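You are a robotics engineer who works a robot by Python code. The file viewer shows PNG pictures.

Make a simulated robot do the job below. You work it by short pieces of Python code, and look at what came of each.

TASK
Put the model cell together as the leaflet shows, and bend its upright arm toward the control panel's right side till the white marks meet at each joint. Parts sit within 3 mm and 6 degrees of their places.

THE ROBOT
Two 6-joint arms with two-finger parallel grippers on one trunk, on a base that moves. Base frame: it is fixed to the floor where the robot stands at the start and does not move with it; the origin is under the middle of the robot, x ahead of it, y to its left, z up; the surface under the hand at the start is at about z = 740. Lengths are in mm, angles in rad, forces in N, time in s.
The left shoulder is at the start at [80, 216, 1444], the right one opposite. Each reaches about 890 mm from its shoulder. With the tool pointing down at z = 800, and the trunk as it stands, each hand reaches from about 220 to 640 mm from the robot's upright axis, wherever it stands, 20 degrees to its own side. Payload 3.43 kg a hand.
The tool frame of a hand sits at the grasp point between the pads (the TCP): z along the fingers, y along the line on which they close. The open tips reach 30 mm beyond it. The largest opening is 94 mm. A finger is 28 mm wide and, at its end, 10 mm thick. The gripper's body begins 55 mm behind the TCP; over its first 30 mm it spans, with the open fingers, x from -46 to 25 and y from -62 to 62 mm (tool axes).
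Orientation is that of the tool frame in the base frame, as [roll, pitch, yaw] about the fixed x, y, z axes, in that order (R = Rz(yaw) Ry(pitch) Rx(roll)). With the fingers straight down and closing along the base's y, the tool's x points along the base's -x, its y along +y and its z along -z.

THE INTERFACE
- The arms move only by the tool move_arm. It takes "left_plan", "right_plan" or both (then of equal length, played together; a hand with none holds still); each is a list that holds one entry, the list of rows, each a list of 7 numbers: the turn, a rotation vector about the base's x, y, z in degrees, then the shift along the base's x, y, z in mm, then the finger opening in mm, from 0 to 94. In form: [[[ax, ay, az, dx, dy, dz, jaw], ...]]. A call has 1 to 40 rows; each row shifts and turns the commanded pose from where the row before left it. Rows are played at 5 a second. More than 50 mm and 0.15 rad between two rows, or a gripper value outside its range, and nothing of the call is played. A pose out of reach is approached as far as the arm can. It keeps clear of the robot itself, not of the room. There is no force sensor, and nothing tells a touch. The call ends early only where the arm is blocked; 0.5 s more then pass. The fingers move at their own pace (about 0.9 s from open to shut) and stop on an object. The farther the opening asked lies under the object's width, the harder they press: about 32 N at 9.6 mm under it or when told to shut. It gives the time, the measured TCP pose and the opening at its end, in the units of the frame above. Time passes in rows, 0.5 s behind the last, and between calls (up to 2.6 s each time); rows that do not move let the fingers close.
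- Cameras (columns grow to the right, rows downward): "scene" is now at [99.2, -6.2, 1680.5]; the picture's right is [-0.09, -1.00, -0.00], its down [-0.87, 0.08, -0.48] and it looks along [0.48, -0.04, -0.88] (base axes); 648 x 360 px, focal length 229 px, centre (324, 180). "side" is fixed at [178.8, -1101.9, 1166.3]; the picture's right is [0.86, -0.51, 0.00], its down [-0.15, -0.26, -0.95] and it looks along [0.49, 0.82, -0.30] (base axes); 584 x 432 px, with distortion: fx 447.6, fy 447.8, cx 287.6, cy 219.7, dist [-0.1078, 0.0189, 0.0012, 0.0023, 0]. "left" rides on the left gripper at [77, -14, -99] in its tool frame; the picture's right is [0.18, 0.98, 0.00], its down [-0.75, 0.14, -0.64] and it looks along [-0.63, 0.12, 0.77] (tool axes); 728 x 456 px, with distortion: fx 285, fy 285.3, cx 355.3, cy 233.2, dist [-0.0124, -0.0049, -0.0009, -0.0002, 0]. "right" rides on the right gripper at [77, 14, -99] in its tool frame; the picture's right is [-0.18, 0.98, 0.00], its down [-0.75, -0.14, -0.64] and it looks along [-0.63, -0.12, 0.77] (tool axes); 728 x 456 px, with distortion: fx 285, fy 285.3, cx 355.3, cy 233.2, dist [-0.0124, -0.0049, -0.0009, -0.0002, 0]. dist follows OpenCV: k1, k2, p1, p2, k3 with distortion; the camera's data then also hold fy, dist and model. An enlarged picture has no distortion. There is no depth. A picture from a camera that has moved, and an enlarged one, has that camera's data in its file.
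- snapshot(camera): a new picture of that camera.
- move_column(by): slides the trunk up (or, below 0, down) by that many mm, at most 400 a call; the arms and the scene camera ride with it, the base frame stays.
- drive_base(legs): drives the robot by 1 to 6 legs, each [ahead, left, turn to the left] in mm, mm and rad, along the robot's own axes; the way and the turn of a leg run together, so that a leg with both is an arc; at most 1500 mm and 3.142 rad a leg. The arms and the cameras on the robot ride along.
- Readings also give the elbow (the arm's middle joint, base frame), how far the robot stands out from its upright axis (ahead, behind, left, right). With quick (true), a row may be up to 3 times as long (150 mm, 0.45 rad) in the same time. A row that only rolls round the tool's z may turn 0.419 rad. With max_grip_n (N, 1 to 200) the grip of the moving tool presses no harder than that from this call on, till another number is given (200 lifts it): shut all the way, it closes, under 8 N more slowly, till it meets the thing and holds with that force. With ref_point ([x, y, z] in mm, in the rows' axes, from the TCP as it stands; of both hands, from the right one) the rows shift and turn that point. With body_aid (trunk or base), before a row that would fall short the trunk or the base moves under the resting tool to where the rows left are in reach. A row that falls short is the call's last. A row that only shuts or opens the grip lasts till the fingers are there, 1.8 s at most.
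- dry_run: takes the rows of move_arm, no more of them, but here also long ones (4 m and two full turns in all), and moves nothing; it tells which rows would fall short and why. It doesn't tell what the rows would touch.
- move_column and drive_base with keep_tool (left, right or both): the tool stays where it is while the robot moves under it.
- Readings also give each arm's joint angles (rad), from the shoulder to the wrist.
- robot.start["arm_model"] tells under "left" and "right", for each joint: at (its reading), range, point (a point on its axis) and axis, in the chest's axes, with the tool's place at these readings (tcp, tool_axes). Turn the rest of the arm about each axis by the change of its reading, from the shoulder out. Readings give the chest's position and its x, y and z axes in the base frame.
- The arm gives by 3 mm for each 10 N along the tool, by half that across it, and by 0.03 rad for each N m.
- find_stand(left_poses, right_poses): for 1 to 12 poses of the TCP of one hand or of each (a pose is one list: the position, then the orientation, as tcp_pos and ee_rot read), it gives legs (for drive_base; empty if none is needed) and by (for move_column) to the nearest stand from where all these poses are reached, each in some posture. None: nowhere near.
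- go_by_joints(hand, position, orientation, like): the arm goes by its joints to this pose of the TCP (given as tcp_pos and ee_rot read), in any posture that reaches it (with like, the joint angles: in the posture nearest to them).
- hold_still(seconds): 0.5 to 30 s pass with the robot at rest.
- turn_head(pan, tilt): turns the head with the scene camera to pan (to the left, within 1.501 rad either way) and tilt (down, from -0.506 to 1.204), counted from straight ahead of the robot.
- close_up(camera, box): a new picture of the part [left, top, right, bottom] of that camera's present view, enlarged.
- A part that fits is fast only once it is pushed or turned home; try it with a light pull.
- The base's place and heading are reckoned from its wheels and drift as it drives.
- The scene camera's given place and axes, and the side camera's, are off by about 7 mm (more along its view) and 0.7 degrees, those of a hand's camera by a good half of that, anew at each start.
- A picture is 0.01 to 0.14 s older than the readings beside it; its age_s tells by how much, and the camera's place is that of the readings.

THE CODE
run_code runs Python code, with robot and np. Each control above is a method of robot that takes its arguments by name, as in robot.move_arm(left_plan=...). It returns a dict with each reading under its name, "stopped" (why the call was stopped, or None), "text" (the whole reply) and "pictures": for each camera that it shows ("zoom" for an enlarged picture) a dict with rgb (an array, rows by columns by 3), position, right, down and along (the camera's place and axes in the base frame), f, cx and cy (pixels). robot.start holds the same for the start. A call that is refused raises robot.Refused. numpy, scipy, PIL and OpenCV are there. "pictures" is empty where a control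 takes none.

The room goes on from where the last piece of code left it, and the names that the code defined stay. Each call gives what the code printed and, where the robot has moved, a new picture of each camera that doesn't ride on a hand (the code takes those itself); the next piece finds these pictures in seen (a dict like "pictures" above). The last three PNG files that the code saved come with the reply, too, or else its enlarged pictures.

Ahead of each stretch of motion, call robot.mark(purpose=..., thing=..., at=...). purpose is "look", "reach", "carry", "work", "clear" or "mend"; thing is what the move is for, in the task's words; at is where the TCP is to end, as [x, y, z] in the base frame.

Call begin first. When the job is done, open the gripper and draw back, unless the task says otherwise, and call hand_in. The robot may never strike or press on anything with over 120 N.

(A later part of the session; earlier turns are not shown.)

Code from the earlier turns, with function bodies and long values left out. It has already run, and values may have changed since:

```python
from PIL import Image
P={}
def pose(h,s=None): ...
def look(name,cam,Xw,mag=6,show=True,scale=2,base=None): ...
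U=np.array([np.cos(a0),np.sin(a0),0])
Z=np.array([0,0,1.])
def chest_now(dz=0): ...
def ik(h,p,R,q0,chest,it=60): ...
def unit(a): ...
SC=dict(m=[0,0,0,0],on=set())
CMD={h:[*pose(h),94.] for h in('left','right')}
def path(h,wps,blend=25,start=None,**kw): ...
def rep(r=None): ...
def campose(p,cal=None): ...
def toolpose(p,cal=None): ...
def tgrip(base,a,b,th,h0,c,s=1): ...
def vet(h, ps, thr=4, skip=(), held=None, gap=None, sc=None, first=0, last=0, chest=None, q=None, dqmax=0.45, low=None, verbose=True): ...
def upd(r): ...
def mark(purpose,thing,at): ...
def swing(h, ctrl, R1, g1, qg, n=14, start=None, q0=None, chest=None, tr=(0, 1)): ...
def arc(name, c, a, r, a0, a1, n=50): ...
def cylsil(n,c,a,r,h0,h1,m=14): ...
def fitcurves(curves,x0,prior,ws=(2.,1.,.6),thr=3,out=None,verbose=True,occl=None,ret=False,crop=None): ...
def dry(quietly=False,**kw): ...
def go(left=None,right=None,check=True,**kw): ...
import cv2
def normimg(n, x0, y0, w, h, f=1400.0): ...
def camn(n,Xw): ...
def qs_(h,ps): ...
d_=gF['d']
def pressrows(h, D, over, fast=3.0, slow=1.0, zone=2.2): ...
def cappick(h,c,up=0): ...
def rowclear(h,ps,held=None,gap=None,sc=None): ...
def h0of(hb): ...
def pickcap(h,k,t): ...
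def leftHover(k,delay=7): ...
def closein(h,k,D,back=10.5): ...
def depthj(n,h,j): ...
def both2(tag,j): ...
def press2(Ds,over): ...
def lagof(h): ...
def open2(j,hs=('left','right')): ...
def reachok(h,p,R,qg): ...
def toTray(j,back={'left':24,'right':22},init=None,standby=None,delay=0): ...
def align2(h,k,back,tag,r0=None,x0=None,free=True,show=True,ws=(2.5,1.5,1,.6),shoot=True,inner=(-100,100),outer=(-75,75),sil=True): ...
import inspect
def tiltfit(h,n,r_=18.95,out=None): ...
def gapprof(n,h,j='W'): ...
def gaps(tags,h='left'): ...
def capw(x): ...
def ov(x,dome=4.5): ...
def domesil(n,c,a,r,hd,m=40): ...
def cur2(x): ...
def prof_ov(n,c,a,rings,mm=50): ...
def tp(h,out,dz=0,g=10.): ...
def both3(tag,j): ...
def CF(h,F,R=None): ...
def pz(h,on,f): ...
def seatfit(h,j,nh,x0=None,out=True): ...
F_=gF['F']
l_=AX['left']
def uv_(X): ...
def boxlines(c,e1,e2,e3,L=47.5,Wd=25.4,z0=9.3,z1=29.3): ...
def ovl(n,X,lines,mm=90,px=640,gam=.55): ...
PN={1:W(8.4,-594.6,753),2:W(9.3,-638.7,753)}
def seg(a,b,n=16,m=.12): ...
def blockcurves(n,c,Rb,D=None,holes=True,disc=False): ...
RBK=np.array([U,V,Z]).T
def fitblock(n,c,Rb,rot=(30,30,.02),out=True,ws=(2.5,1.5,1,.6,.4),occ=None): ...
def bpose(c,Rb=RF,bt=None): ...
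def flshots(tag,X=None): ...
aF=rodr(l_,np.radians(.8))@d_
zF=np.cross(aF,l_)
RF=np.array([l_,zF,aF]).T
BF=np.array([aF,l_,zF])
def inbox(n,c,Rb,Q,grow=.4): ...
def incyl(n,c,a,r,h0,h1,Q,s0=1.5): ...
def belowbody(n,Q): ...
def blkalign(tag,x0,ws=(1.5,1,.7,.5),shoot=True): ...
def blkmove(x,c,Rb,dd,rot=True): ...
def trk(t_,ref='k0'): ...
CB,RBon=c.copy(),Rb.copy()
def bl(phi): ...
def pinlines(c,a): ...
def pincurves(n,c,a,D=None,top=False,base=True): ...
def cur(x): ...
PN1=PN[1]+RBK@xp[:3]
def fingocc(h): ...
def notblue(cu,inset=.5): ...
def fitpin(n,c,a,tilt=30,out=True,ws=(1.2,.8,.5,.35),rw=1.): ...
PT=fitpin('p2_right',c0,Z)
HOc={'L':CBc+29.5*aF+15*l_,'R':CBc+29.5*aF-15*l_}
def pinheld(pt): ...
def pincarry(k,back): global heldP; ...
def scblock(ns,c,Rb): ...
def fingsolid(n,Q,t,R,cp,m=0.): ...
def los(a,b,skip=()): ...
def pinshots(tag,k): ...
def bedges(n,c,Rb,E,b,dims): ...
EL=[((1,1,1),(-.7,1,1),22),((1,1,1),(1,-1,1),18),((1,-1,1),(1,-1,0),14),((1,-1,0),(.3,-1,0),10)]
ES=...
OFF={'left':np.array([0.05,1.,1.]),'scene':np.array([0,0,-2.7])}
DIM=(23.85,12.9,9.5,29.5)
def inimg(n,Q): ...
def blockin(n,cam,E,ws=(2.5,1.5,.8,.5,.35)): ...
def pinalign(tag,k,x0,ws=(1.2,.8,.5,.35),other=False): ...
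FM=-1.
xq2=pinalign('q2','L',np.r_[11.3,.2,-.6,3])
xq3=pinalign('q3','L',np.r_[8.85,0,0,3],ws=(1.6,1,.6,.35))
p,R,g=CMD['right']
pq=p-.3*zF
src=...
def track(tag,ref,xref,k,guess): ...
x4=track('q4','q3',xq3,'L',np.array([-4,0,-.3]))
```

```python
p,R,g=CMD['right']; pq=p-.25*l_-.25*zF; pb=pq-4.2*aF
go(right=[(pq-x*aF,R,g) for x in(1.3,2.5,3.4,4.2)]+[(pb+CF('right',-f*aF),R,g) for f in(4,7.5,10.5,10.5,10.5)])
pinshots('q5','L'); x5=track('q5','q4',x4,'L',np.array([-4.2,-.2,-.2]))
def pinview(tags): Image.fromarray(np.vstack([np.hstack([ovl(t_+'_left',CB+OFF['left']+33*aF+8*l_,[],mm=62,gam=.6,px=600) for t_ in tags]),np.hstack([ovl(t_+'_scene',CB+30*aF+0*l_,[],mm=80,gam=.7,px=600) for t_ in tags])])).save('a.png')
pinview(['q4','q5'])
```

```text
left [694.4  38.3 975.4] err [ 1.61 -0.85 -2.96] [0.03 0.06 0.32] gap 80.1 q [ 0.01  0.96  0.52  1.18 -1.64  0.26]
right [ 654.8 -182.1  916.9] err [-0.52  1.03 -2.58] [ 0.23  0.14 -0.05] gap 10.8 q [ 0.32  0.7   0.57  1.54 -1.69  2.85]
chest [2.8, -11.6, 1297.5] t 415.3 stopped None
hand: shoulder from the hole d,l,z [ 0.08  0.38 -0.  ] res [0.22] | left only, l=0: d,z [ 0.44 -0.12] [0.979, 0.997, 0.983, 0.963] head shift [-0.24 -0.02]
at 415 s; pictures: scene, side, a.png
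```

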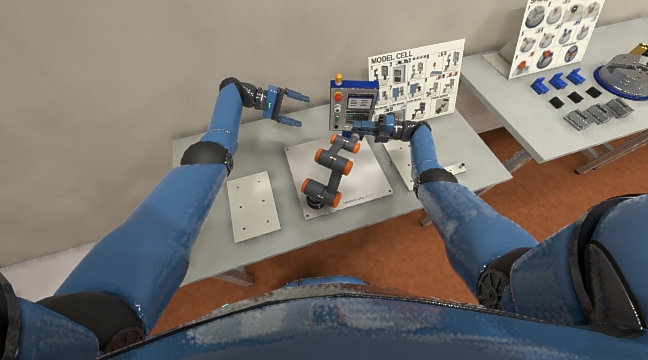

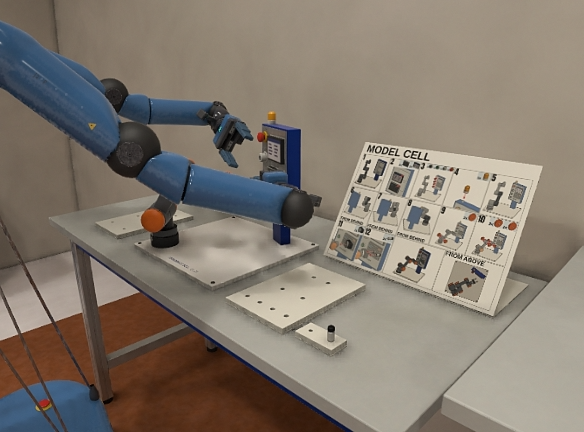

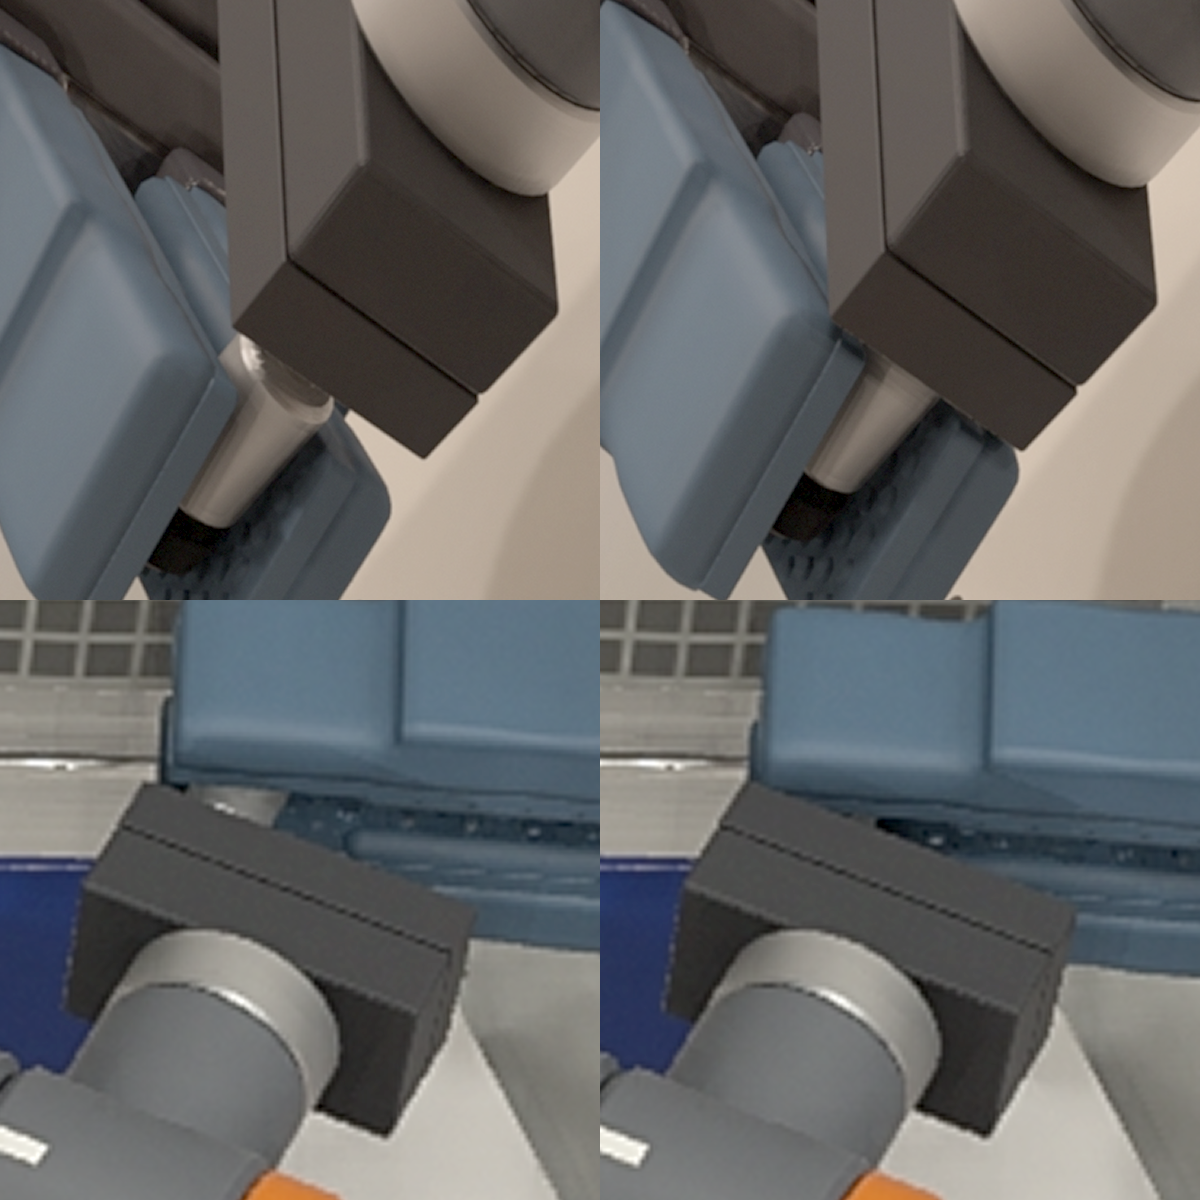

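```python
go(right=[(pb+CF('right',-f*aF),R,g) for f in(6.5,3,.5,.5)]+[(pb+CF('right',-.5*aF),R,18.)]*2)
mark('clear','pin',pb-45*l_)
upd(robot.hold_still(seconds=.5)); rep()
pinshots('q6','L'); pinview(['q5','q6'])
```

```text
left [694.1  38.7 975.6] err [ 1.31 -0.45 -2.76] [0.03 0.06 0.32] gap 80.1 q [ 0.01  0.96  0.51  1.18 -1.64  0.26]
right [ 655.7 -182.6  917.7] err [-0.8   1.86 -1.76] [0.13 0.22 0.18] gap 17.9 q [ 0.32  0.71  0.56  1.54 -1.7   2.85]
chest [2.3, -11.3, 1297.6] t 417.0 stopped None
left [694.   38.7 975.6] err [ 1.21 -0.45 -2.76] [0.03 0.06 0.32] gap 80.1 q [ 0.01  0.96  0.51  1.18 -1.64  0.26]
right [ 655.6 -182.6  917.5] err [-0.9   1.86 -1.96] [0.13 0.22 0.18] gap 17.9 q [ 0.32  0.71  0.56  1.54 -1.7   2.85]
chest [2.3, -11.3, 1297.5] t 417.5 stopped None
at 418 s; pictures: scene, side, a.png
```

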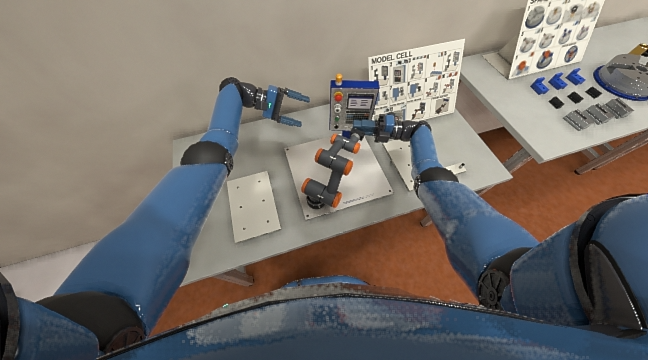

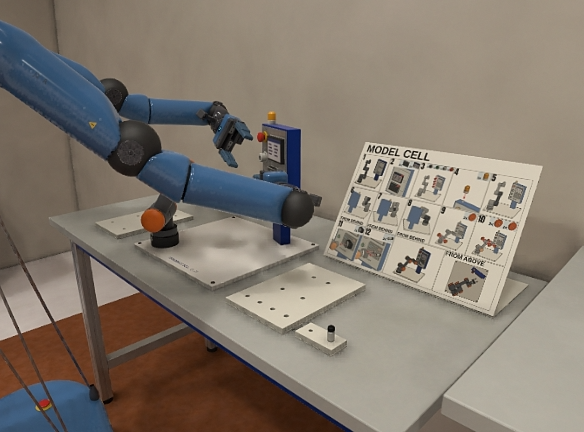

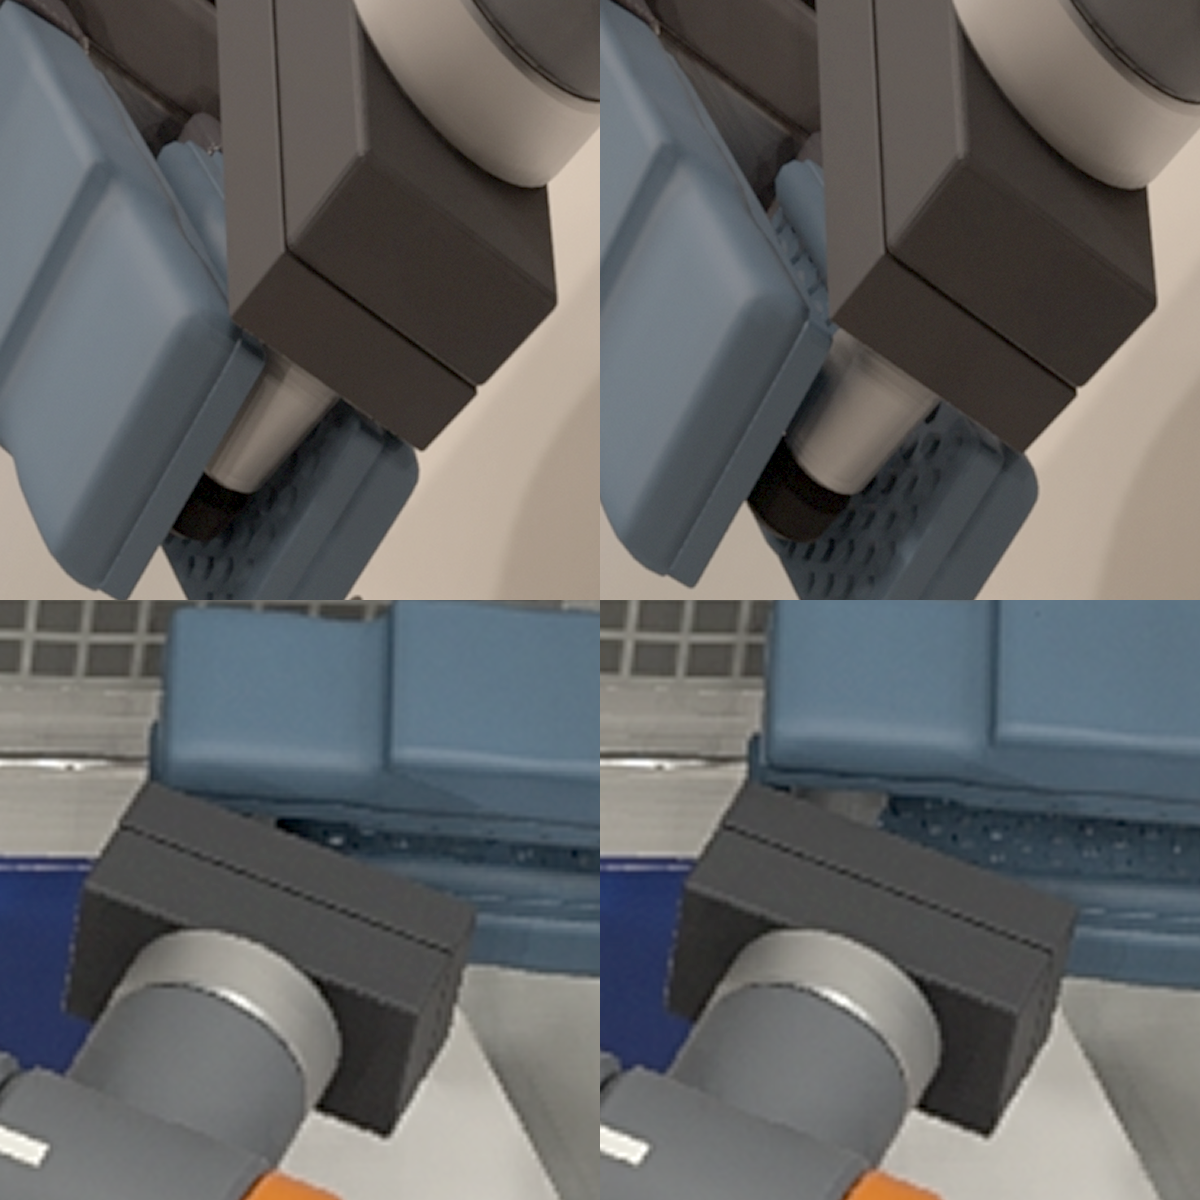

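```python
pbL,RpL=pb.copy(),R.copy(); PTL=PT; HLc=pbL+RpL@PTL[0]; print('left hole, command frame',BF@(HLc-HOc['L']))
PN2=PN1+PN[2]-PN[1]+RBK@np.array([-.43,.43,0]); pP,RP=tgrip(PN2,Z,-U,68,5,-6,-1); qg,e=ik('right',pP,RP,[1,.5,.7,1.3,-1.15,1.35],chest_now()); print(qg.round(2),e)
H1=pP+33*Z-8*U+np.array([2,-1.3,2.3]); p0,R0,g0=CMD['right']; ex=-.98*l_+.2*d_
s0=(p0+45*ex,R0,28.)
w=swing('right',[s0[0]+70*ex-15*d_,H1+np.array([-15,110,85]),H1],RP,28,qg,start=s0,tr=(.05,.95))
ps=path('right',[(p0+12*ex,R0,28.),s0]+w,v=42,acc=9,blend=20); ps=[(p,R,28.) for p,R,g in ps]; vet('right',ps,thr=6,first=4,low=1.); rowclear('right',ps); print(qs_('right',ps).round(2)[::2])
mark('reach','pin',pP); go(right=ps+[ps[-1]])
look('r1_right','right',PN2+13*Z,5,False); look('r1_side','side',F_+25*d_,6,False); look('r1_left','left',CB+35*aF+5*l_,6,False)
xp=fitcurves(lambda x:pincurves('r1_right',PN2+RBK@x,Z),[0,0,0],lambda x:[x[2]*.03],ws=(2.5,1.5,.8,.5,.4),thr=1.5,out=['r1_right'])
Image.fromarray(np.hstack([ovl('r1_side',F_+25*d_,[],mm=100),ovl('r1_left',CB+OFF['left']+33*aF+8*l_,[],mm=62,gam=.6)])).save('a.png')
```

```text
left hole, command frame [ 0.3  -0.95  3.2 ]
[ 1.02  0.53  0.69  1.3  -1.14  1.35] 0.0007614824595520986
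right 19 rows; ik err 0.0 margin 0.14 min|j6| 1.2 max dq 0.17 q end [ 1.03  0.46  0.93  1.23 -1.2   1.51] [(8.5, 0, ('fing', 'block')), (16.4, 18, ('fing', 'pin2')), (20.2, 0, ('fing', 'keypad')), (27.5, 0, ('fing', 'screen'))]
right 8f:block 12f:block 17f:block 32f:block 49f:block 70f:block 94f:block 100b:btray 99b:btray 98b:btray 96b:btray 94b:btray 83b:pin2 78b:pin2 59f:pin2 39f:pin2 28f:pin2 19f:pin2 16f:pin2
[[ 0.34  0.72  0.54  1.53 -1.71  2.84]
 [ 0.42  0.68  0.63  1.51 -1.77  2.86]
 [ 0.51  0.52  0.95  1.49 -1.72  2.83]
 [ 0.61  0.41  1.14  1.44 -1.66  2.7 ]
 [ 0.72  0.36  1.25  1.38 -1.62  2.53]
 [ 0.83  0.33  1.28  1.32 -1.56  2.32]
 [ 0.92  0.33  1.26  1.26 -1.48  2.08]
 [ 0.98  0.36  1.18  1.22 -1.35  1.82]
 [ 1.01  0.4   1.07  1.21 -1.24  1.62]
 [ 1.03  0.46  0.93  1.23 -1.2   1.51]]
left [693.9  38.5 975.6] err [ 1.11 -0.65 -2.76] [0.03 0.06 0.32] gap 80.1 q [ 0.01  0.96  0.52  1.18 -1.64  0.26]
right [ 539.2 -596.5  816.1] err [-2.31  1.77 -1.32] [ 0.2   0.04 -0.06] gap 27.9 q [ 1.03  0.45  0.93  1.23 -1.21  1.51]
chest [2.2, -11.4, 1297.5] t 421.7 stopped None
fit [-0.94 -1.38 -1.03] n [9, 13, 6, 6, 20, 14, 26] med res 0.058
at 422 s; pictures: scene, side, f_r1_right.png, a.png
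```

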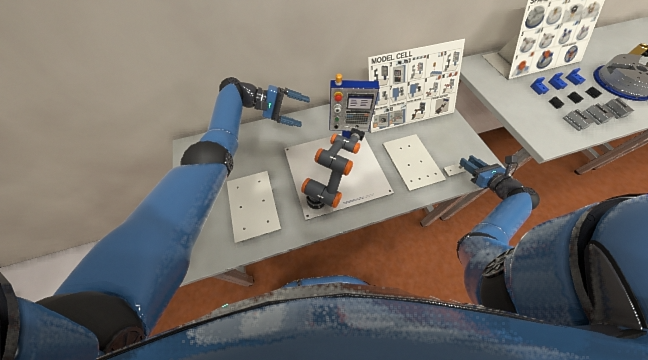

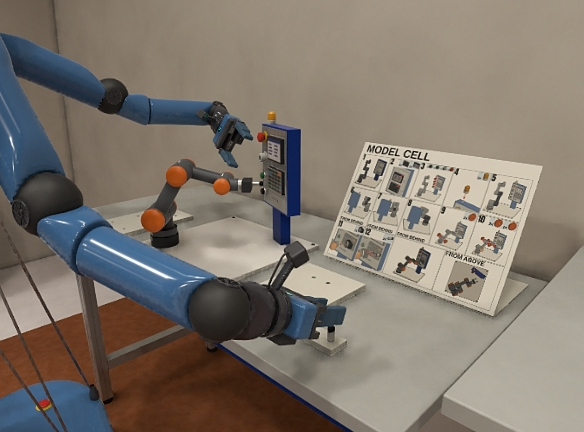

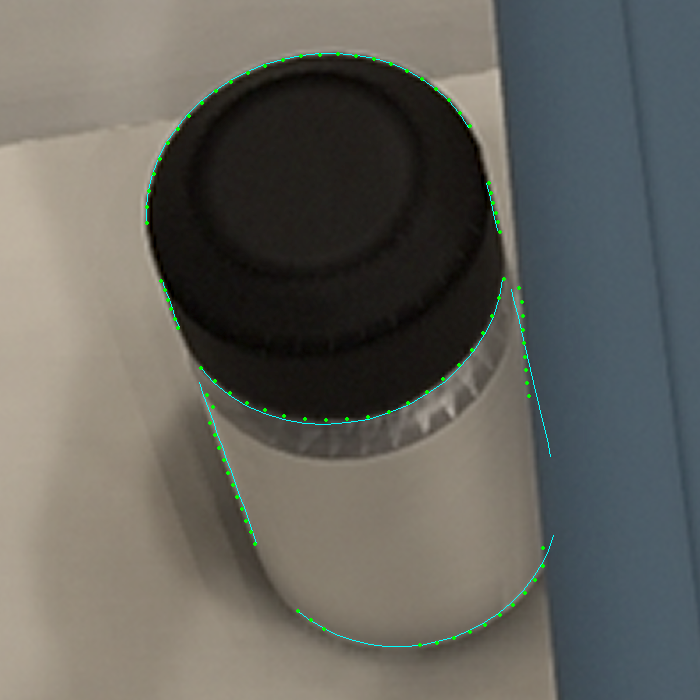

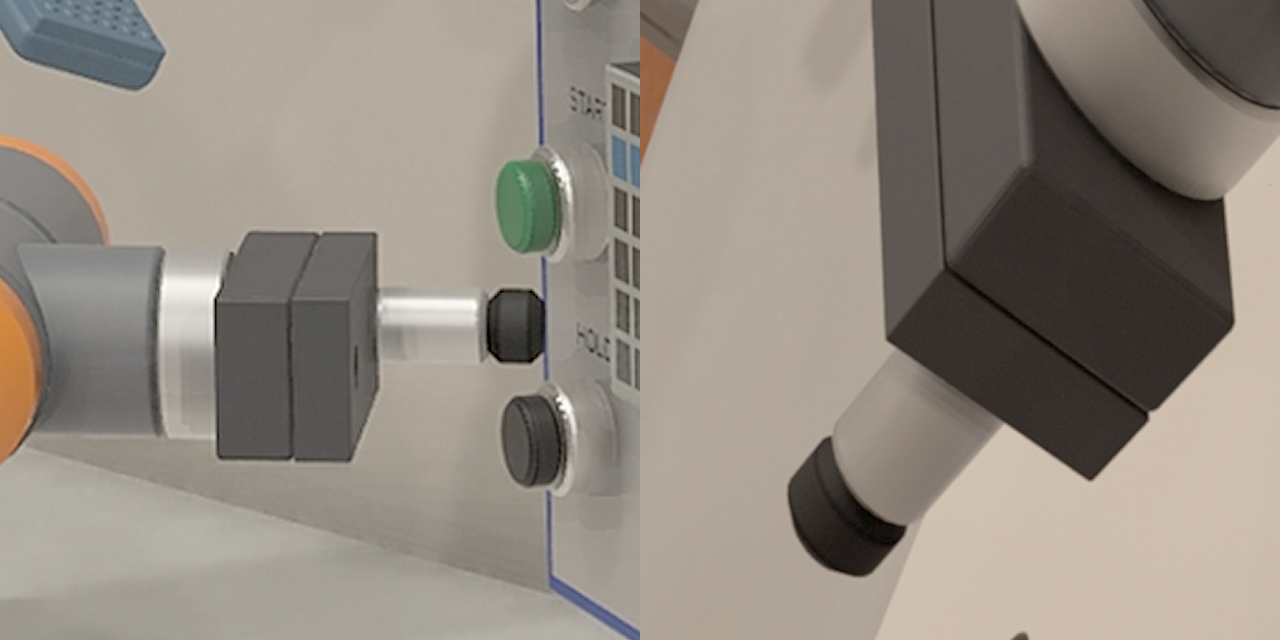

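```python
PN2r=PN2+RBK@xp[:3]; pP,RP=tgrip(PN2r,Z,-U,68,5.,-6,-1); t,R=toolpose(P['r1_right']); pc=CMD['right'][0]+(pP-t)
ps=path('right',[(pc,RP,28)],v=14,acc=6); go(right=ps+[ps[-1],(pc,RP,0.)])
t,R=pose('right'); look('r2_right','right',t+R@(PTL[0]+13*PTL[1]),6,False)
t,R=toolpose(P['r2_right']); c0=PN2r-R[:,1]*((PN2r-t)@R[:,1]); print((PN2r-t)@R[:,1]); PT=fitpin('r2_right',c0,Z)
```

```text
left [693.9  38.6 975.7] err [ 1.11 -0.55 -2.66] [0.03 0.06 0.32] gap 80.1 q [ 0.01  0.96  0.52  1.18 -1.64  0.26]
right [ 545.4 -598.2  779.2] err [-3.65  0.39 -2.49] [ 0.24  0.17 -0.13] gap 10.8 q [ 1.02  0.54  0.66  1.3  -1.14  1.33]
chest [2.2, -11.3, 1297.5] t 423.7 stopped None
-0.918615221648034
fit [ 0.82 -0.42  0.53 -0.   -0.98] n [14, 8, 3, 20] med res 0.03
pin in tool [-19.49  -0.42  26.93] [ 0.93  0.01 -0.38] finger margin 4.22
at 424 s; pictures: scene, side, f_r2_right.png
```

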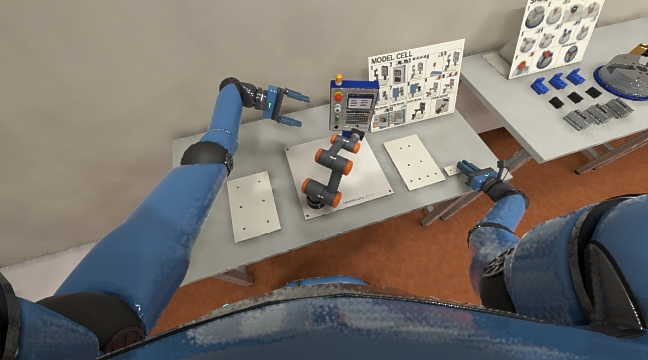

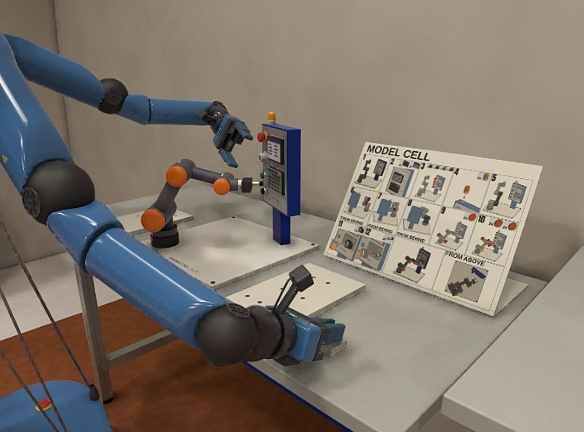

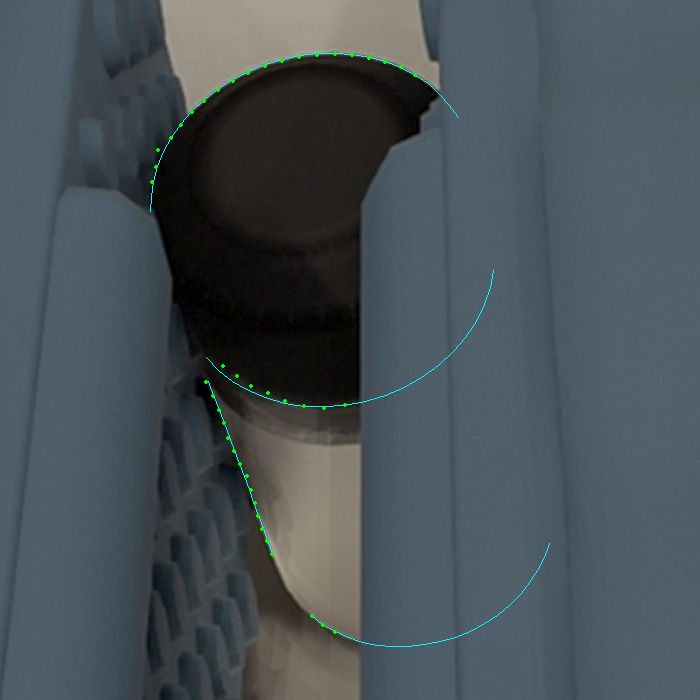

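```python
PT=(np.array([-19.2,-.1,26.5]),PTL[1]); HOc['R']=HLc-30*l_-1.5*aF; SC['on']|={'pin2'}
ps=pincarry('R',0); assert dry(right=ps)
mark('carry','pin',ps[-1][0]); go(right=ps+[ps[-1]])
def pinshots(tag,k):
    look(tag+'_right','right',CB+29.5*aF+(-8 if k=='L' else 12)*l_,4.5,False); look(tag+'_scene','scene',CB+22*aF,6,False); look(tag+'_left','left',CB+28*aF+5*l_,6,False)
pinshots('s0','R'); t,R=toolpose(P['s0_right']); look('s0_pin','right',t+R@(PT[0]+28*PT[1])+8*l_,5,False)
Image.fromarray(np.hstack([ovl('s0_left',CB+OFF['left']+33*aF+0*l_,[],mm=70,gam=.6),ovl('s0_scene',CB+30*aF,[],mm=80,gam=.7),ovl('s0_pin',t+R@(PT[0]+28*PT[1])+8*l_,[],mm=50,gam=.5)])).save('a.png')
```

```text
[ 0.38  0.79  0.4   1.51 -1.75  2.77] 0.0034121102926292224
right 20 rows; ik err 0.0 margin 0.2 min|j6| 1.14 max dq 0.15 q end [ 0.38  0.79  0.4   1.51 -1.75  2.77] [(-4.0, 0, ('held', 'ptray')), (8.0, 0, ('held', 'table')), (8.0, 19, ('held', 'block')), (8.5, 0, ('fing', 'ptray'))]
right -4h:ptray 2h:ptray 15h:ptray 34h:ptray 47h:ptray 62h:ptray 76h:ptray 85b:ptray 87b:ptray 90b:ptray 92b:btray 93b:btray 94b:btray 96b:btray 92f:panel 64f:panel 42h:block 18h:block 9h:block 8h:block
[[ 1.02  0.54  0.68  1.3  -1.14  1.34]
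 [ 1.02  0.49  0.88  1.24 -1.25  1.56]
 [ 0.99  0.53  0.91  1.27 -1.47  1.89]
 [ 0.88  0.52  0.95  1.34 -1.64  2.25]
 [ 0.72  0.54  0.91  1.42 -1.74  2.56]
 [ 0.53  0.66  0.67  1.47 -1.79  2.77]
 [ 0.4   0.79  0.4   1.5  -1.76  2.77]]
[[0.0, 0.0, 3.0], [0.0, 0.0, 9.0], [-0.1, 1.7, 22.4], [0.0, 7.5, 40.7], [1.0, 15.8, 53.6]]
every row is in reach
left [693.9  38.8 975.6] err [ 1.11 -0.35 -2.76] [0.03 0.06 0.32] gap 80.1 q [ 0.01  0.96  0.52  1.18 -1.64  0.26]
right [ 649.1 -216.3  916.4] err [-2.99  2.5  -2.78] [-0.21 -0.07  0.01] gap 10.7 q [ 0.38  0.77  0.44  1.51 -1.75  2.78]
chest [2.2, -11.1, 1297.6] t 428.0 stopped None
at 428 s; pictures: scene, side, a.png
```

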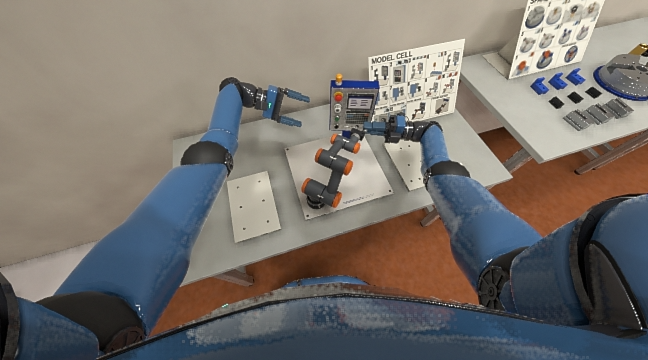

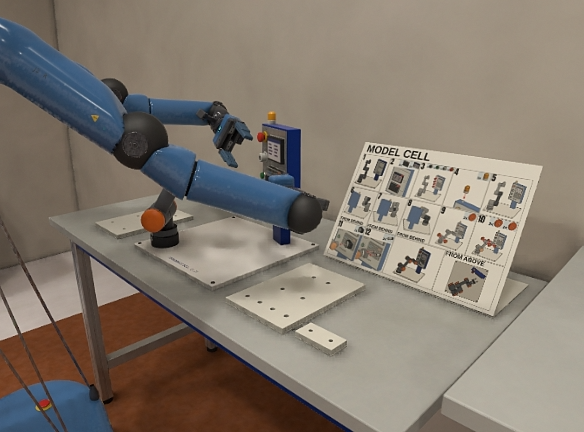

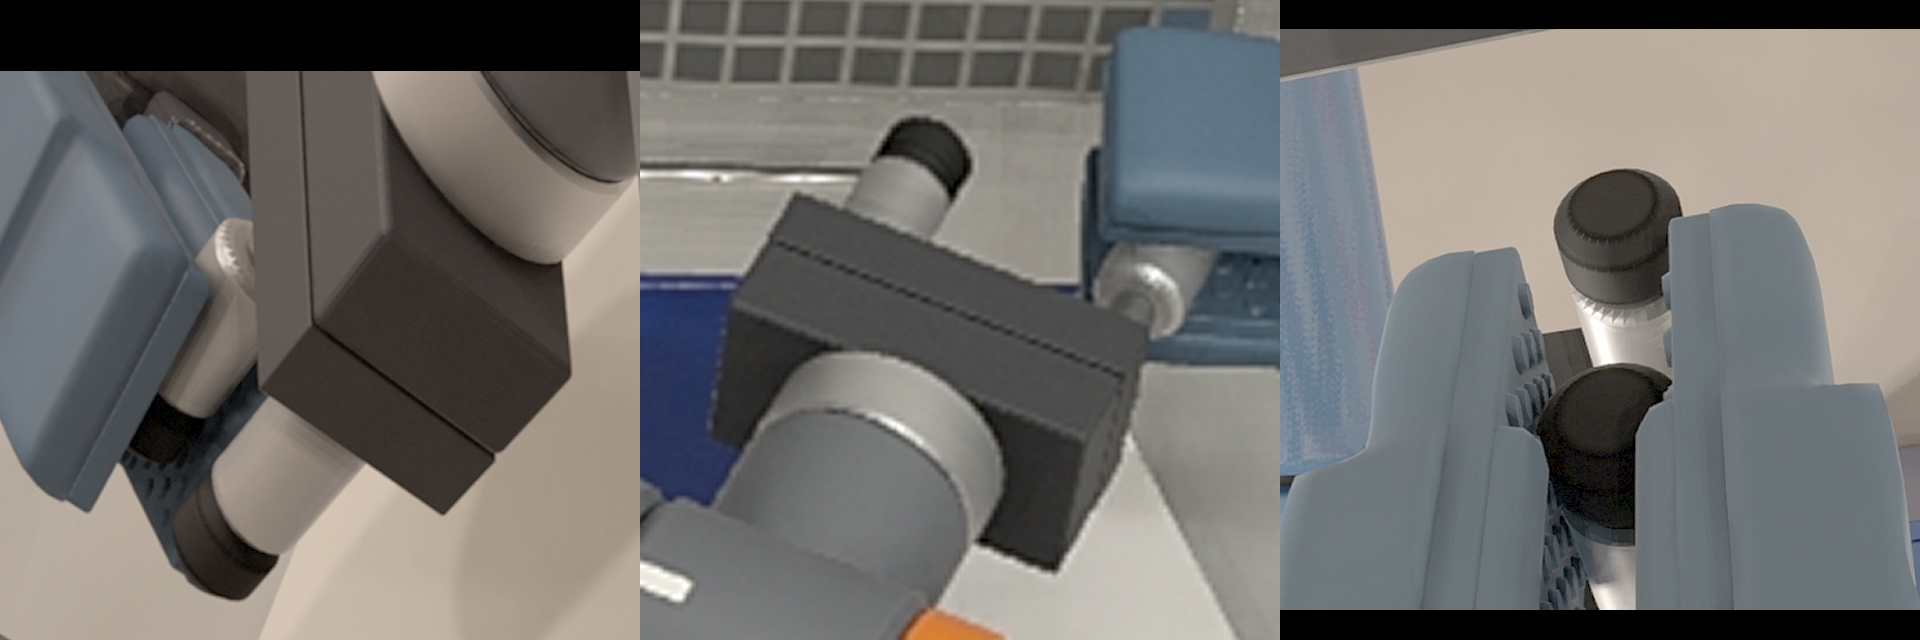

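```python
def pinalign2(tag,x0,ws=(1.5,.9,.55,.35)):
    # held pin and seated pin in the left, head and right pictures; x: held d,l,z | peg r | seated d,l,z | right camera's view of the block
    nl,ns,nr=tag+'_left',tag+'_scene',tag+'_pin'; t,R=toolpose(P[tag+'_right']); c0=t+R@PT[0]
    B={nl:blockin(nl,'left',EL),ns:blockin(ns,'scene',ES)}
    def cur(x):
        o=[]
        for n,E in((nl,EL),(ns,ES)):
            cb,Rb=B[n]; a=Rb[:,2]; cs=cb+Rb@np.array([-15+x[1],x[2],29.5+x[0]]); co=cb+Rb@np.array([15+x[5],x[6],29.5+x[4]]); o+=[cu[:4]+(1e-4,'b',cs) for cu in bedges(n,cb,Rb,E,.2,DIM)]
            sil=cylsil(n,cs,a,6.,1.5,9,14); low=int(sil[1][0][2]<sil[0][0][2])
            o+=[(n,Q,cs+3*a,'any',1,'p',cs) for i,Q in enumerate(sil) if n==ns or i!=low]
            o+=[(n,Q,cs-4*a,'any',1,'p',cs) for Q in cylsil(n,cs,a,x[3],-1.5,-6.5,12)]
            o+=[(n,arc(n,cs+1.15*a,a,6.,*w,6),cs,'any',1,'p',cs) for w in((92,125),(-125,-92))]
            if n==nl: o+=[(n,cylsil(n,cs,a,6.,9,17.5,12)[low],cs+12*a,'any',.4,'p',cs),(n,arc(n,cs+18.3*a,a,6.,-60,60,20),cs,'any',.5,'p',cs)]
            o+=[(n,Q,co+10*a,'any',1,'o',co) for Q in cylsil(n,co,a,6.,2,17,16)+cylsil(n,co,a,6.,21,24.5,6)]+[(n,arc(n,co+18.3*a,a,6.,-60,60,20),co,'any',.5,'o',co)]
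        return o
    x=np.array(x0,float)
    for rep_ in(0,1):
        vis=[]
        for cu in cur(x):
            n,Q,kk=cu[0],cu[1],cu[5]; cb,Rb=B[n]; ok=inimg(n,Q)
            if kk!='b': ok&=inbox(n,cb,Rb,Q,.5)
            if kk=='p': ok&=fingsolid(n,Q-cu[6]+c0+FM*aF,t,R,campose(P[n])[0],.3)&incyl(n,cb+Rb@np.array([15,0,29.5]),Rb[:,2],6.7,0,28.5,Q)
            vis.append(ok)
        it=iter(vis)
        x=fitcurves(lambda x:[cu[:5] for cu in cur(x)],x,lambda x:np.r_[(x[3]-2.9)*.7,(x[:3]-x0[:3])*.01],ws=ws[2*rep_:],thr=1.2,occl=lambda cu:next(it),out=[nl,ns] if rep_ else None,verbose=rep_)
    print('held shoulder from the hole d,l,z',x[:3].round(2),'seated pin',x[4:7].round(2)); return x
xs0=pinalign2('s0',np.r_[12,0,0,2.9,.4,0,0],ws=(2,1.2,.7,.35))
```

```text
fit [-1.7   4.24  2.77 -0.02  0.47 -0.11] n [21, 18, 13, 10] med res 0.08
fit [-2.73  0.54  2.27 -0.04  0.17 -0.19] n [21, 12, 12, 12, 12, 6] med res 0.075
fit [11.04 -0.78  0.4   2.9  -1.49  0.09  0.15] n [21, 18, 13, 10, 11, 0, 0, 0, 0, 0, 12, 5, 11, 2, 6, 20, 21, 12, 12, 12, 12, 6, 2, 8, 0, 0, 0, 2, 2, 5, 6, 6, 19] med res 0.0
held shoulder from the hole d,l,z [11.04 -0.78  0.4 ] seated pin [-1.49  0.09  0.15]
at 428 s; pictures: f_s0_left.png
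```

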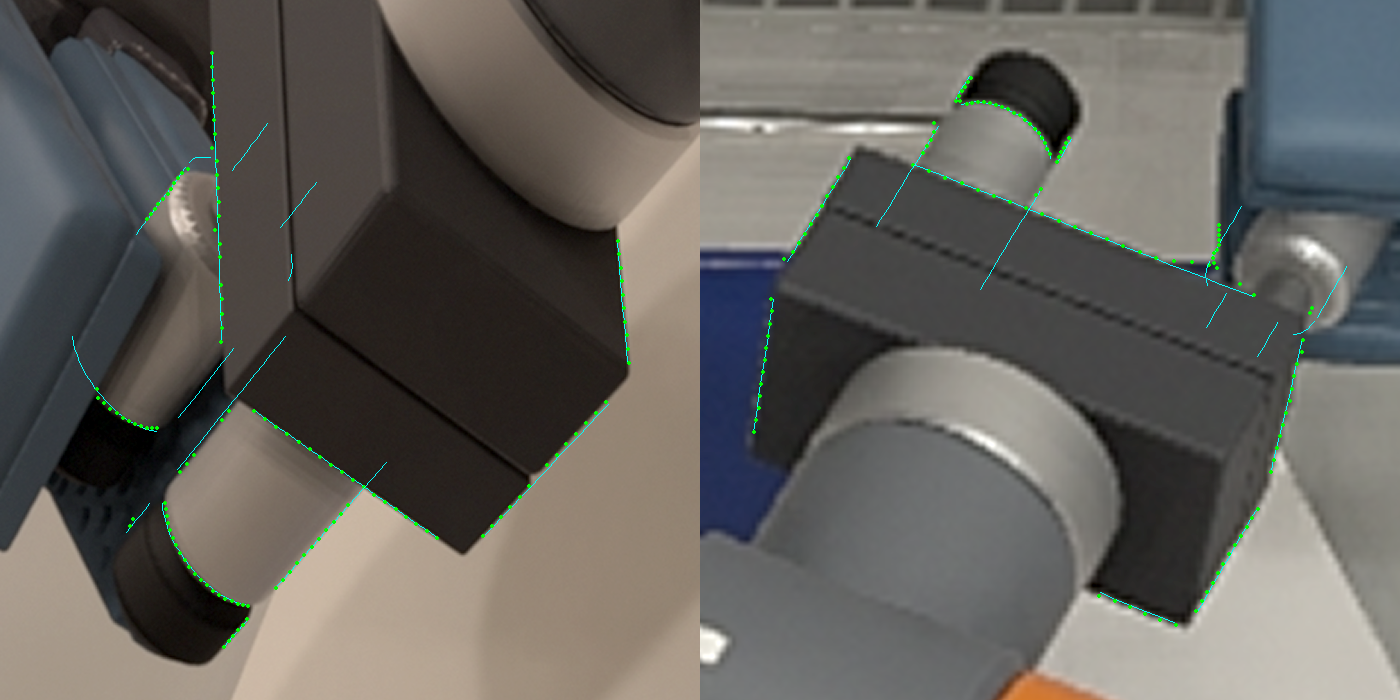

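```python
exec(inspect.getsource(pinalign2).replace('18.3*a','16.55*a').replace('9,17.5,12','9,15.5,12').replace('6.,2,17,16','6.,2,15.5,16').replace('21,24.5,6','20,24,6'))
xs0=pinalign2('s0',np.r_[13.5,-2.1,-.2,2.9,.3,0,0],ws=(1.2,.8,.55,.35))
```

```text
fit [-1.7   4.24  2.77 -0.02  0.47 -0.11] n [21, 18, 13, 10] med res 0.08
fit [-2.73  0.54  2.27 -0.04  0.17 -0.19] n [21, 12, 12, 12, 12, 6] med res 0.075
fit [13.81 -2.6  -0.4   2.7   0.27  0.07  0.12] n [21, 18, 13, 10, 11, 0, 0, 6, 0, 8, 9, 8, 13, 1, 6, 20, 21, 12, 12, 12, 12, 6, 14, 14, 0, 1, 6, 4, 3, 6, 6, 6, 19] med res 0.003
held shoulder from the hole d,l,z [13.81 -2.6  -0.4 ] seated pin [0.27 0.07 0.12]
at 428 s; pictures: f_s0_left.png
```

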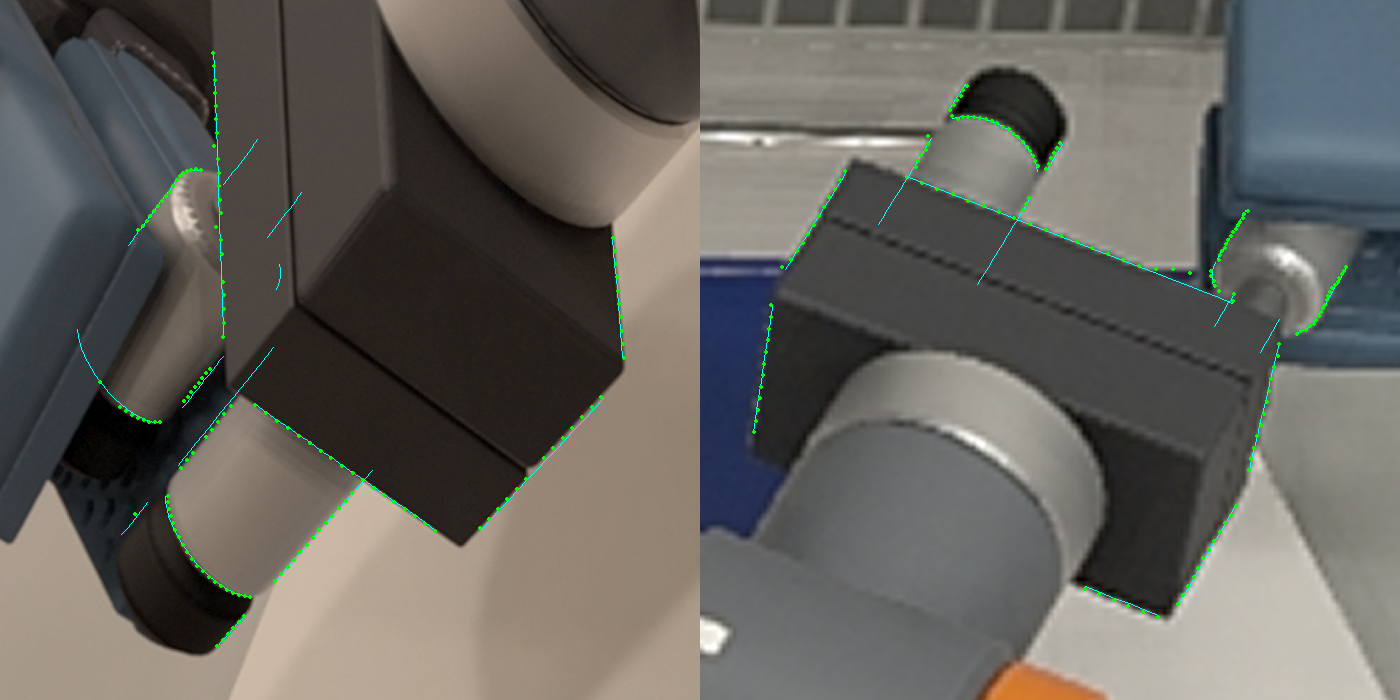

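```python
p,R,g=CMD['right']; mark('work','pin',p-13.5*aF+2.6*l_)
go(right=[(p+np.array(v)@BF,R,g) for v in((-1,1.5,.3),(-2.2,2.65,.45),(-3.3,2.65,.45),(-4.2,2.65,.45),(-4.2,2.65,.45),(-4.2,2.65,.45))])
def shots2(tag):
    pinshots(tag,'R'); t,R=toolpose(P[tag+'_right']); look(tag+'_pin','right',t+R@(PT[0]+28*PT[1])+8*l_,5,False)
shots2('s1'); x1=track('s1','s0',xs0,'R',np.array([-4.2,2.65,.45])); xs1=pinalign2('s1',np.r_[x1,2.9,.3,0,0],ws=(.9,.7,.5,.35))
def zcheck(tag,x):
    n=tag+'_pin'; t,R=toolpose(P[n]); c0=t+R@PT[0]; co=c0-x[:3]@BF+30*l_+.3*aF; v=unit(co+22*aF-campose(P[n])[0]); e=unit(np.cross(v,zF))
    def cur(y):
        c=co+y[0]*zF+y[1]*e; o=pincurves(n,c,aF,base=False); i=0 if (o[0][1][0]-t)@R[:,1]<(o[1][1][0]-t)@R[:,1] else 1
        return [(n,cylsil(n,c,aF,6,10,16,8)[i],c+12*aF,'any',1),o[2+i],o[-1]]
    y=fitcurves(cur,[0,0],lambda y:[0.],ws=(1.5,1,.5,.35),thr=2,occl=lambda cu:notblue(cu,.15)&notblue(cu,.7),verbose=False); print('right camera: held pin height over the hole',round(x[2]-y[0],2),'in-plane mismatch',round(y[1],2))
zcheck('s0',xs0); zcheck('s1',xs1)
```

```text
left [694.   38.7 975.6] err [ 1.21 -0.45 -2.76] [0.03 0.06 0.32] gap 80.1 q [ 0.01  0.96  0.52  1.18 -1.64  0.26]
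right [ 647.3 -212.8  916.4] err [-2.6   1.55 -3.29] [-0.34 -0.17 -0.05] gap 10.7 q [ 0.38  0.73  0.52  1.51 -1.75  2.82]
chest [2.3, -11.2, 1297.5] t 429.3 stopped None
hand: shoulder from the hole d,l,z [9.66 1.95 0.16] res [0.14] | left only, l=0: d,z [11.   -0.67] [0.949, 0.999, 0.997, 0.971] head shift [-0.1   0.06]
fit [-1.58  4.1   2.53  0.01  0.53 -0.12] n [18, 18, 14, 10] med res 0.07
fit [-2.91  0.66  2.47  0.07  0.11 -0.33] n [17, 12, 12, 12, 12, 6] med res 0.07
fit [9.81 2.04 0.17 2.9  0.25 0.14 0.12] n [19, 18, 14, 10, 11, 0, 0, 2, 0, 4, 11, 9, 13, 2, 4, 20, 17, 12, 12, 12, 12, 6, 10, 14, 0, 0, 0, 0, 3, 6, 6, 6, 20] med res 0.003
held shoulder from the hole d,l,z [9.81 2.04 0.17] seated pin [0.25 0.14 0.12]
right camera: held pin height over the hole -0.16 in-plane mismatch 0.38
right camera: held pin height over the hole 0.37 in-plane mismatch 0.57
at 429 s; pictures: scene, side, f_s1_left.png
```

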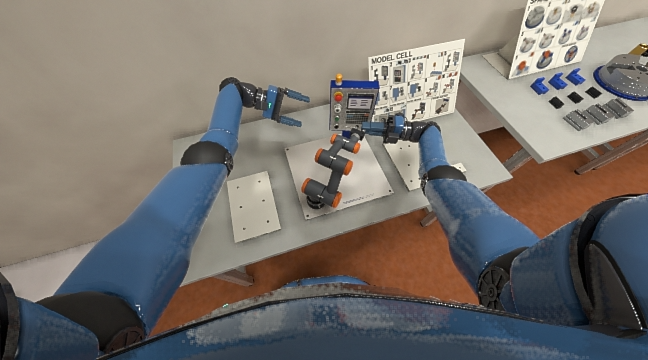

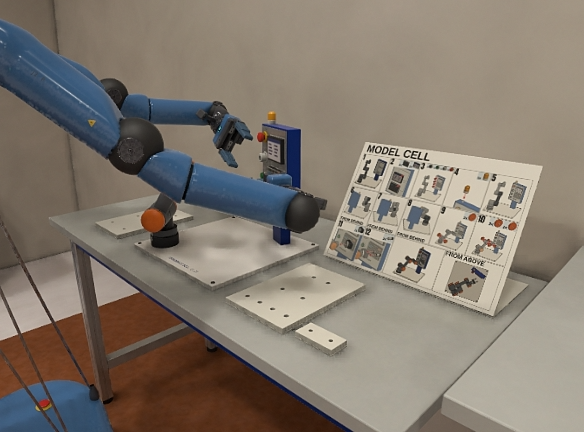

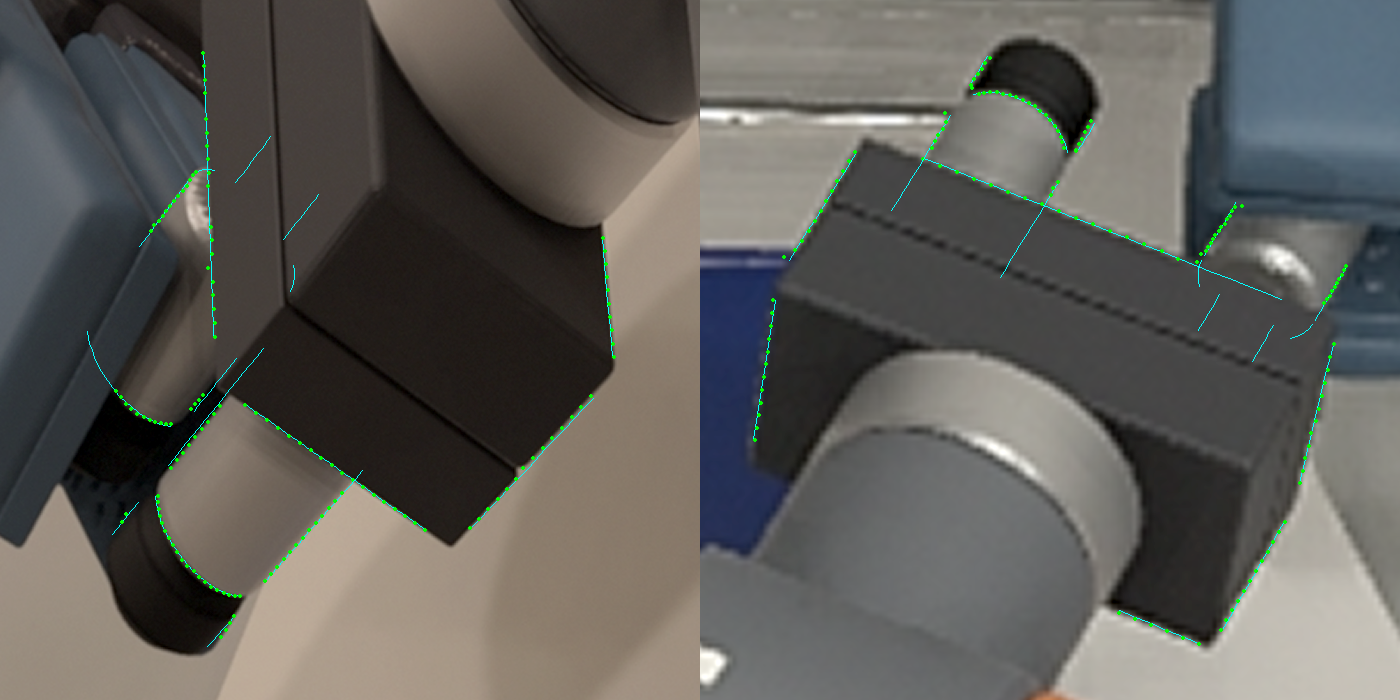

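```python
p,R,g=CMD['right']
go(right=[(p+np.array(v)@BF,R,g) for v in((-.2,-1,-.1),(-.5,-1.8,-.15),(-.5,-1.8,-.15),(-.5,-1.8,-.15),(-.5,-1.8,-.15))])
shots2('s2'); x2=track('s2','s1',xs1,'R',np.array([-.5,-1.8,-.15])); xs2=pinalign2('s2',np.r_[x2,2.9,.3,0,0],ws=(.9,.7,.5,.35)); zcheck('s2',xs2)
```

```text
left [694.   38.7 975.6] err [ 1.21 -0.45 -2.76] [0.03 0.06 0.32] gap 80.1 q [ 0.01  0.96  0.52  1.18 -1.64  0.26]
right [ 647.5 -213.9  916.5] err [-1.03  1.72 -3.05] [-0.34 -0.17 -0.05] gap 10.7 q [ 0.38  0.72  0.54  1.51 -1.75  2.83]
chest [2.3, -11.2, 1297.5] t 430.4 stopped None
hand: shoulder from the hole d,l,z [9.13 0.35 0.15] res [0.1] | left only, l=0: d,z [ 9.31 -0.05] [0.965, 0.998, 0.999, 0.971] head shift [-0.06 -0.02]
fit [-1.66  4.46  2.76  0.11  0.66 -0.12] n [18, 18, 14, 10] med res 0.07
fit [-3.58  0.81  3.27  0.2   0.19 -0.1 ] n [19, 12, 12, 12, 12, 6] med res 0.081
fit [9.38 0.35 0.12 2.9  0.29 0.05 0.11] n [17, 18, 14, 10, 11, 0, 0, 1, 0, 0, 12, 9, 13, 2, 6, 20, 19, 12, 12, 12, 12, 6, 9, 13, 0, 0, 0, 0, 3, 6, 6, 6, 20] med res 0.001
held shoulder from the hole d,l,z [9.38 0.35 0.12] seated pin [0.29 0.05 0.11]
right camera: held pin height over the hole 0.35 in-plane mismatch 0.6
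at 430 s; pictures: scene, side, f_s2_left.png
```

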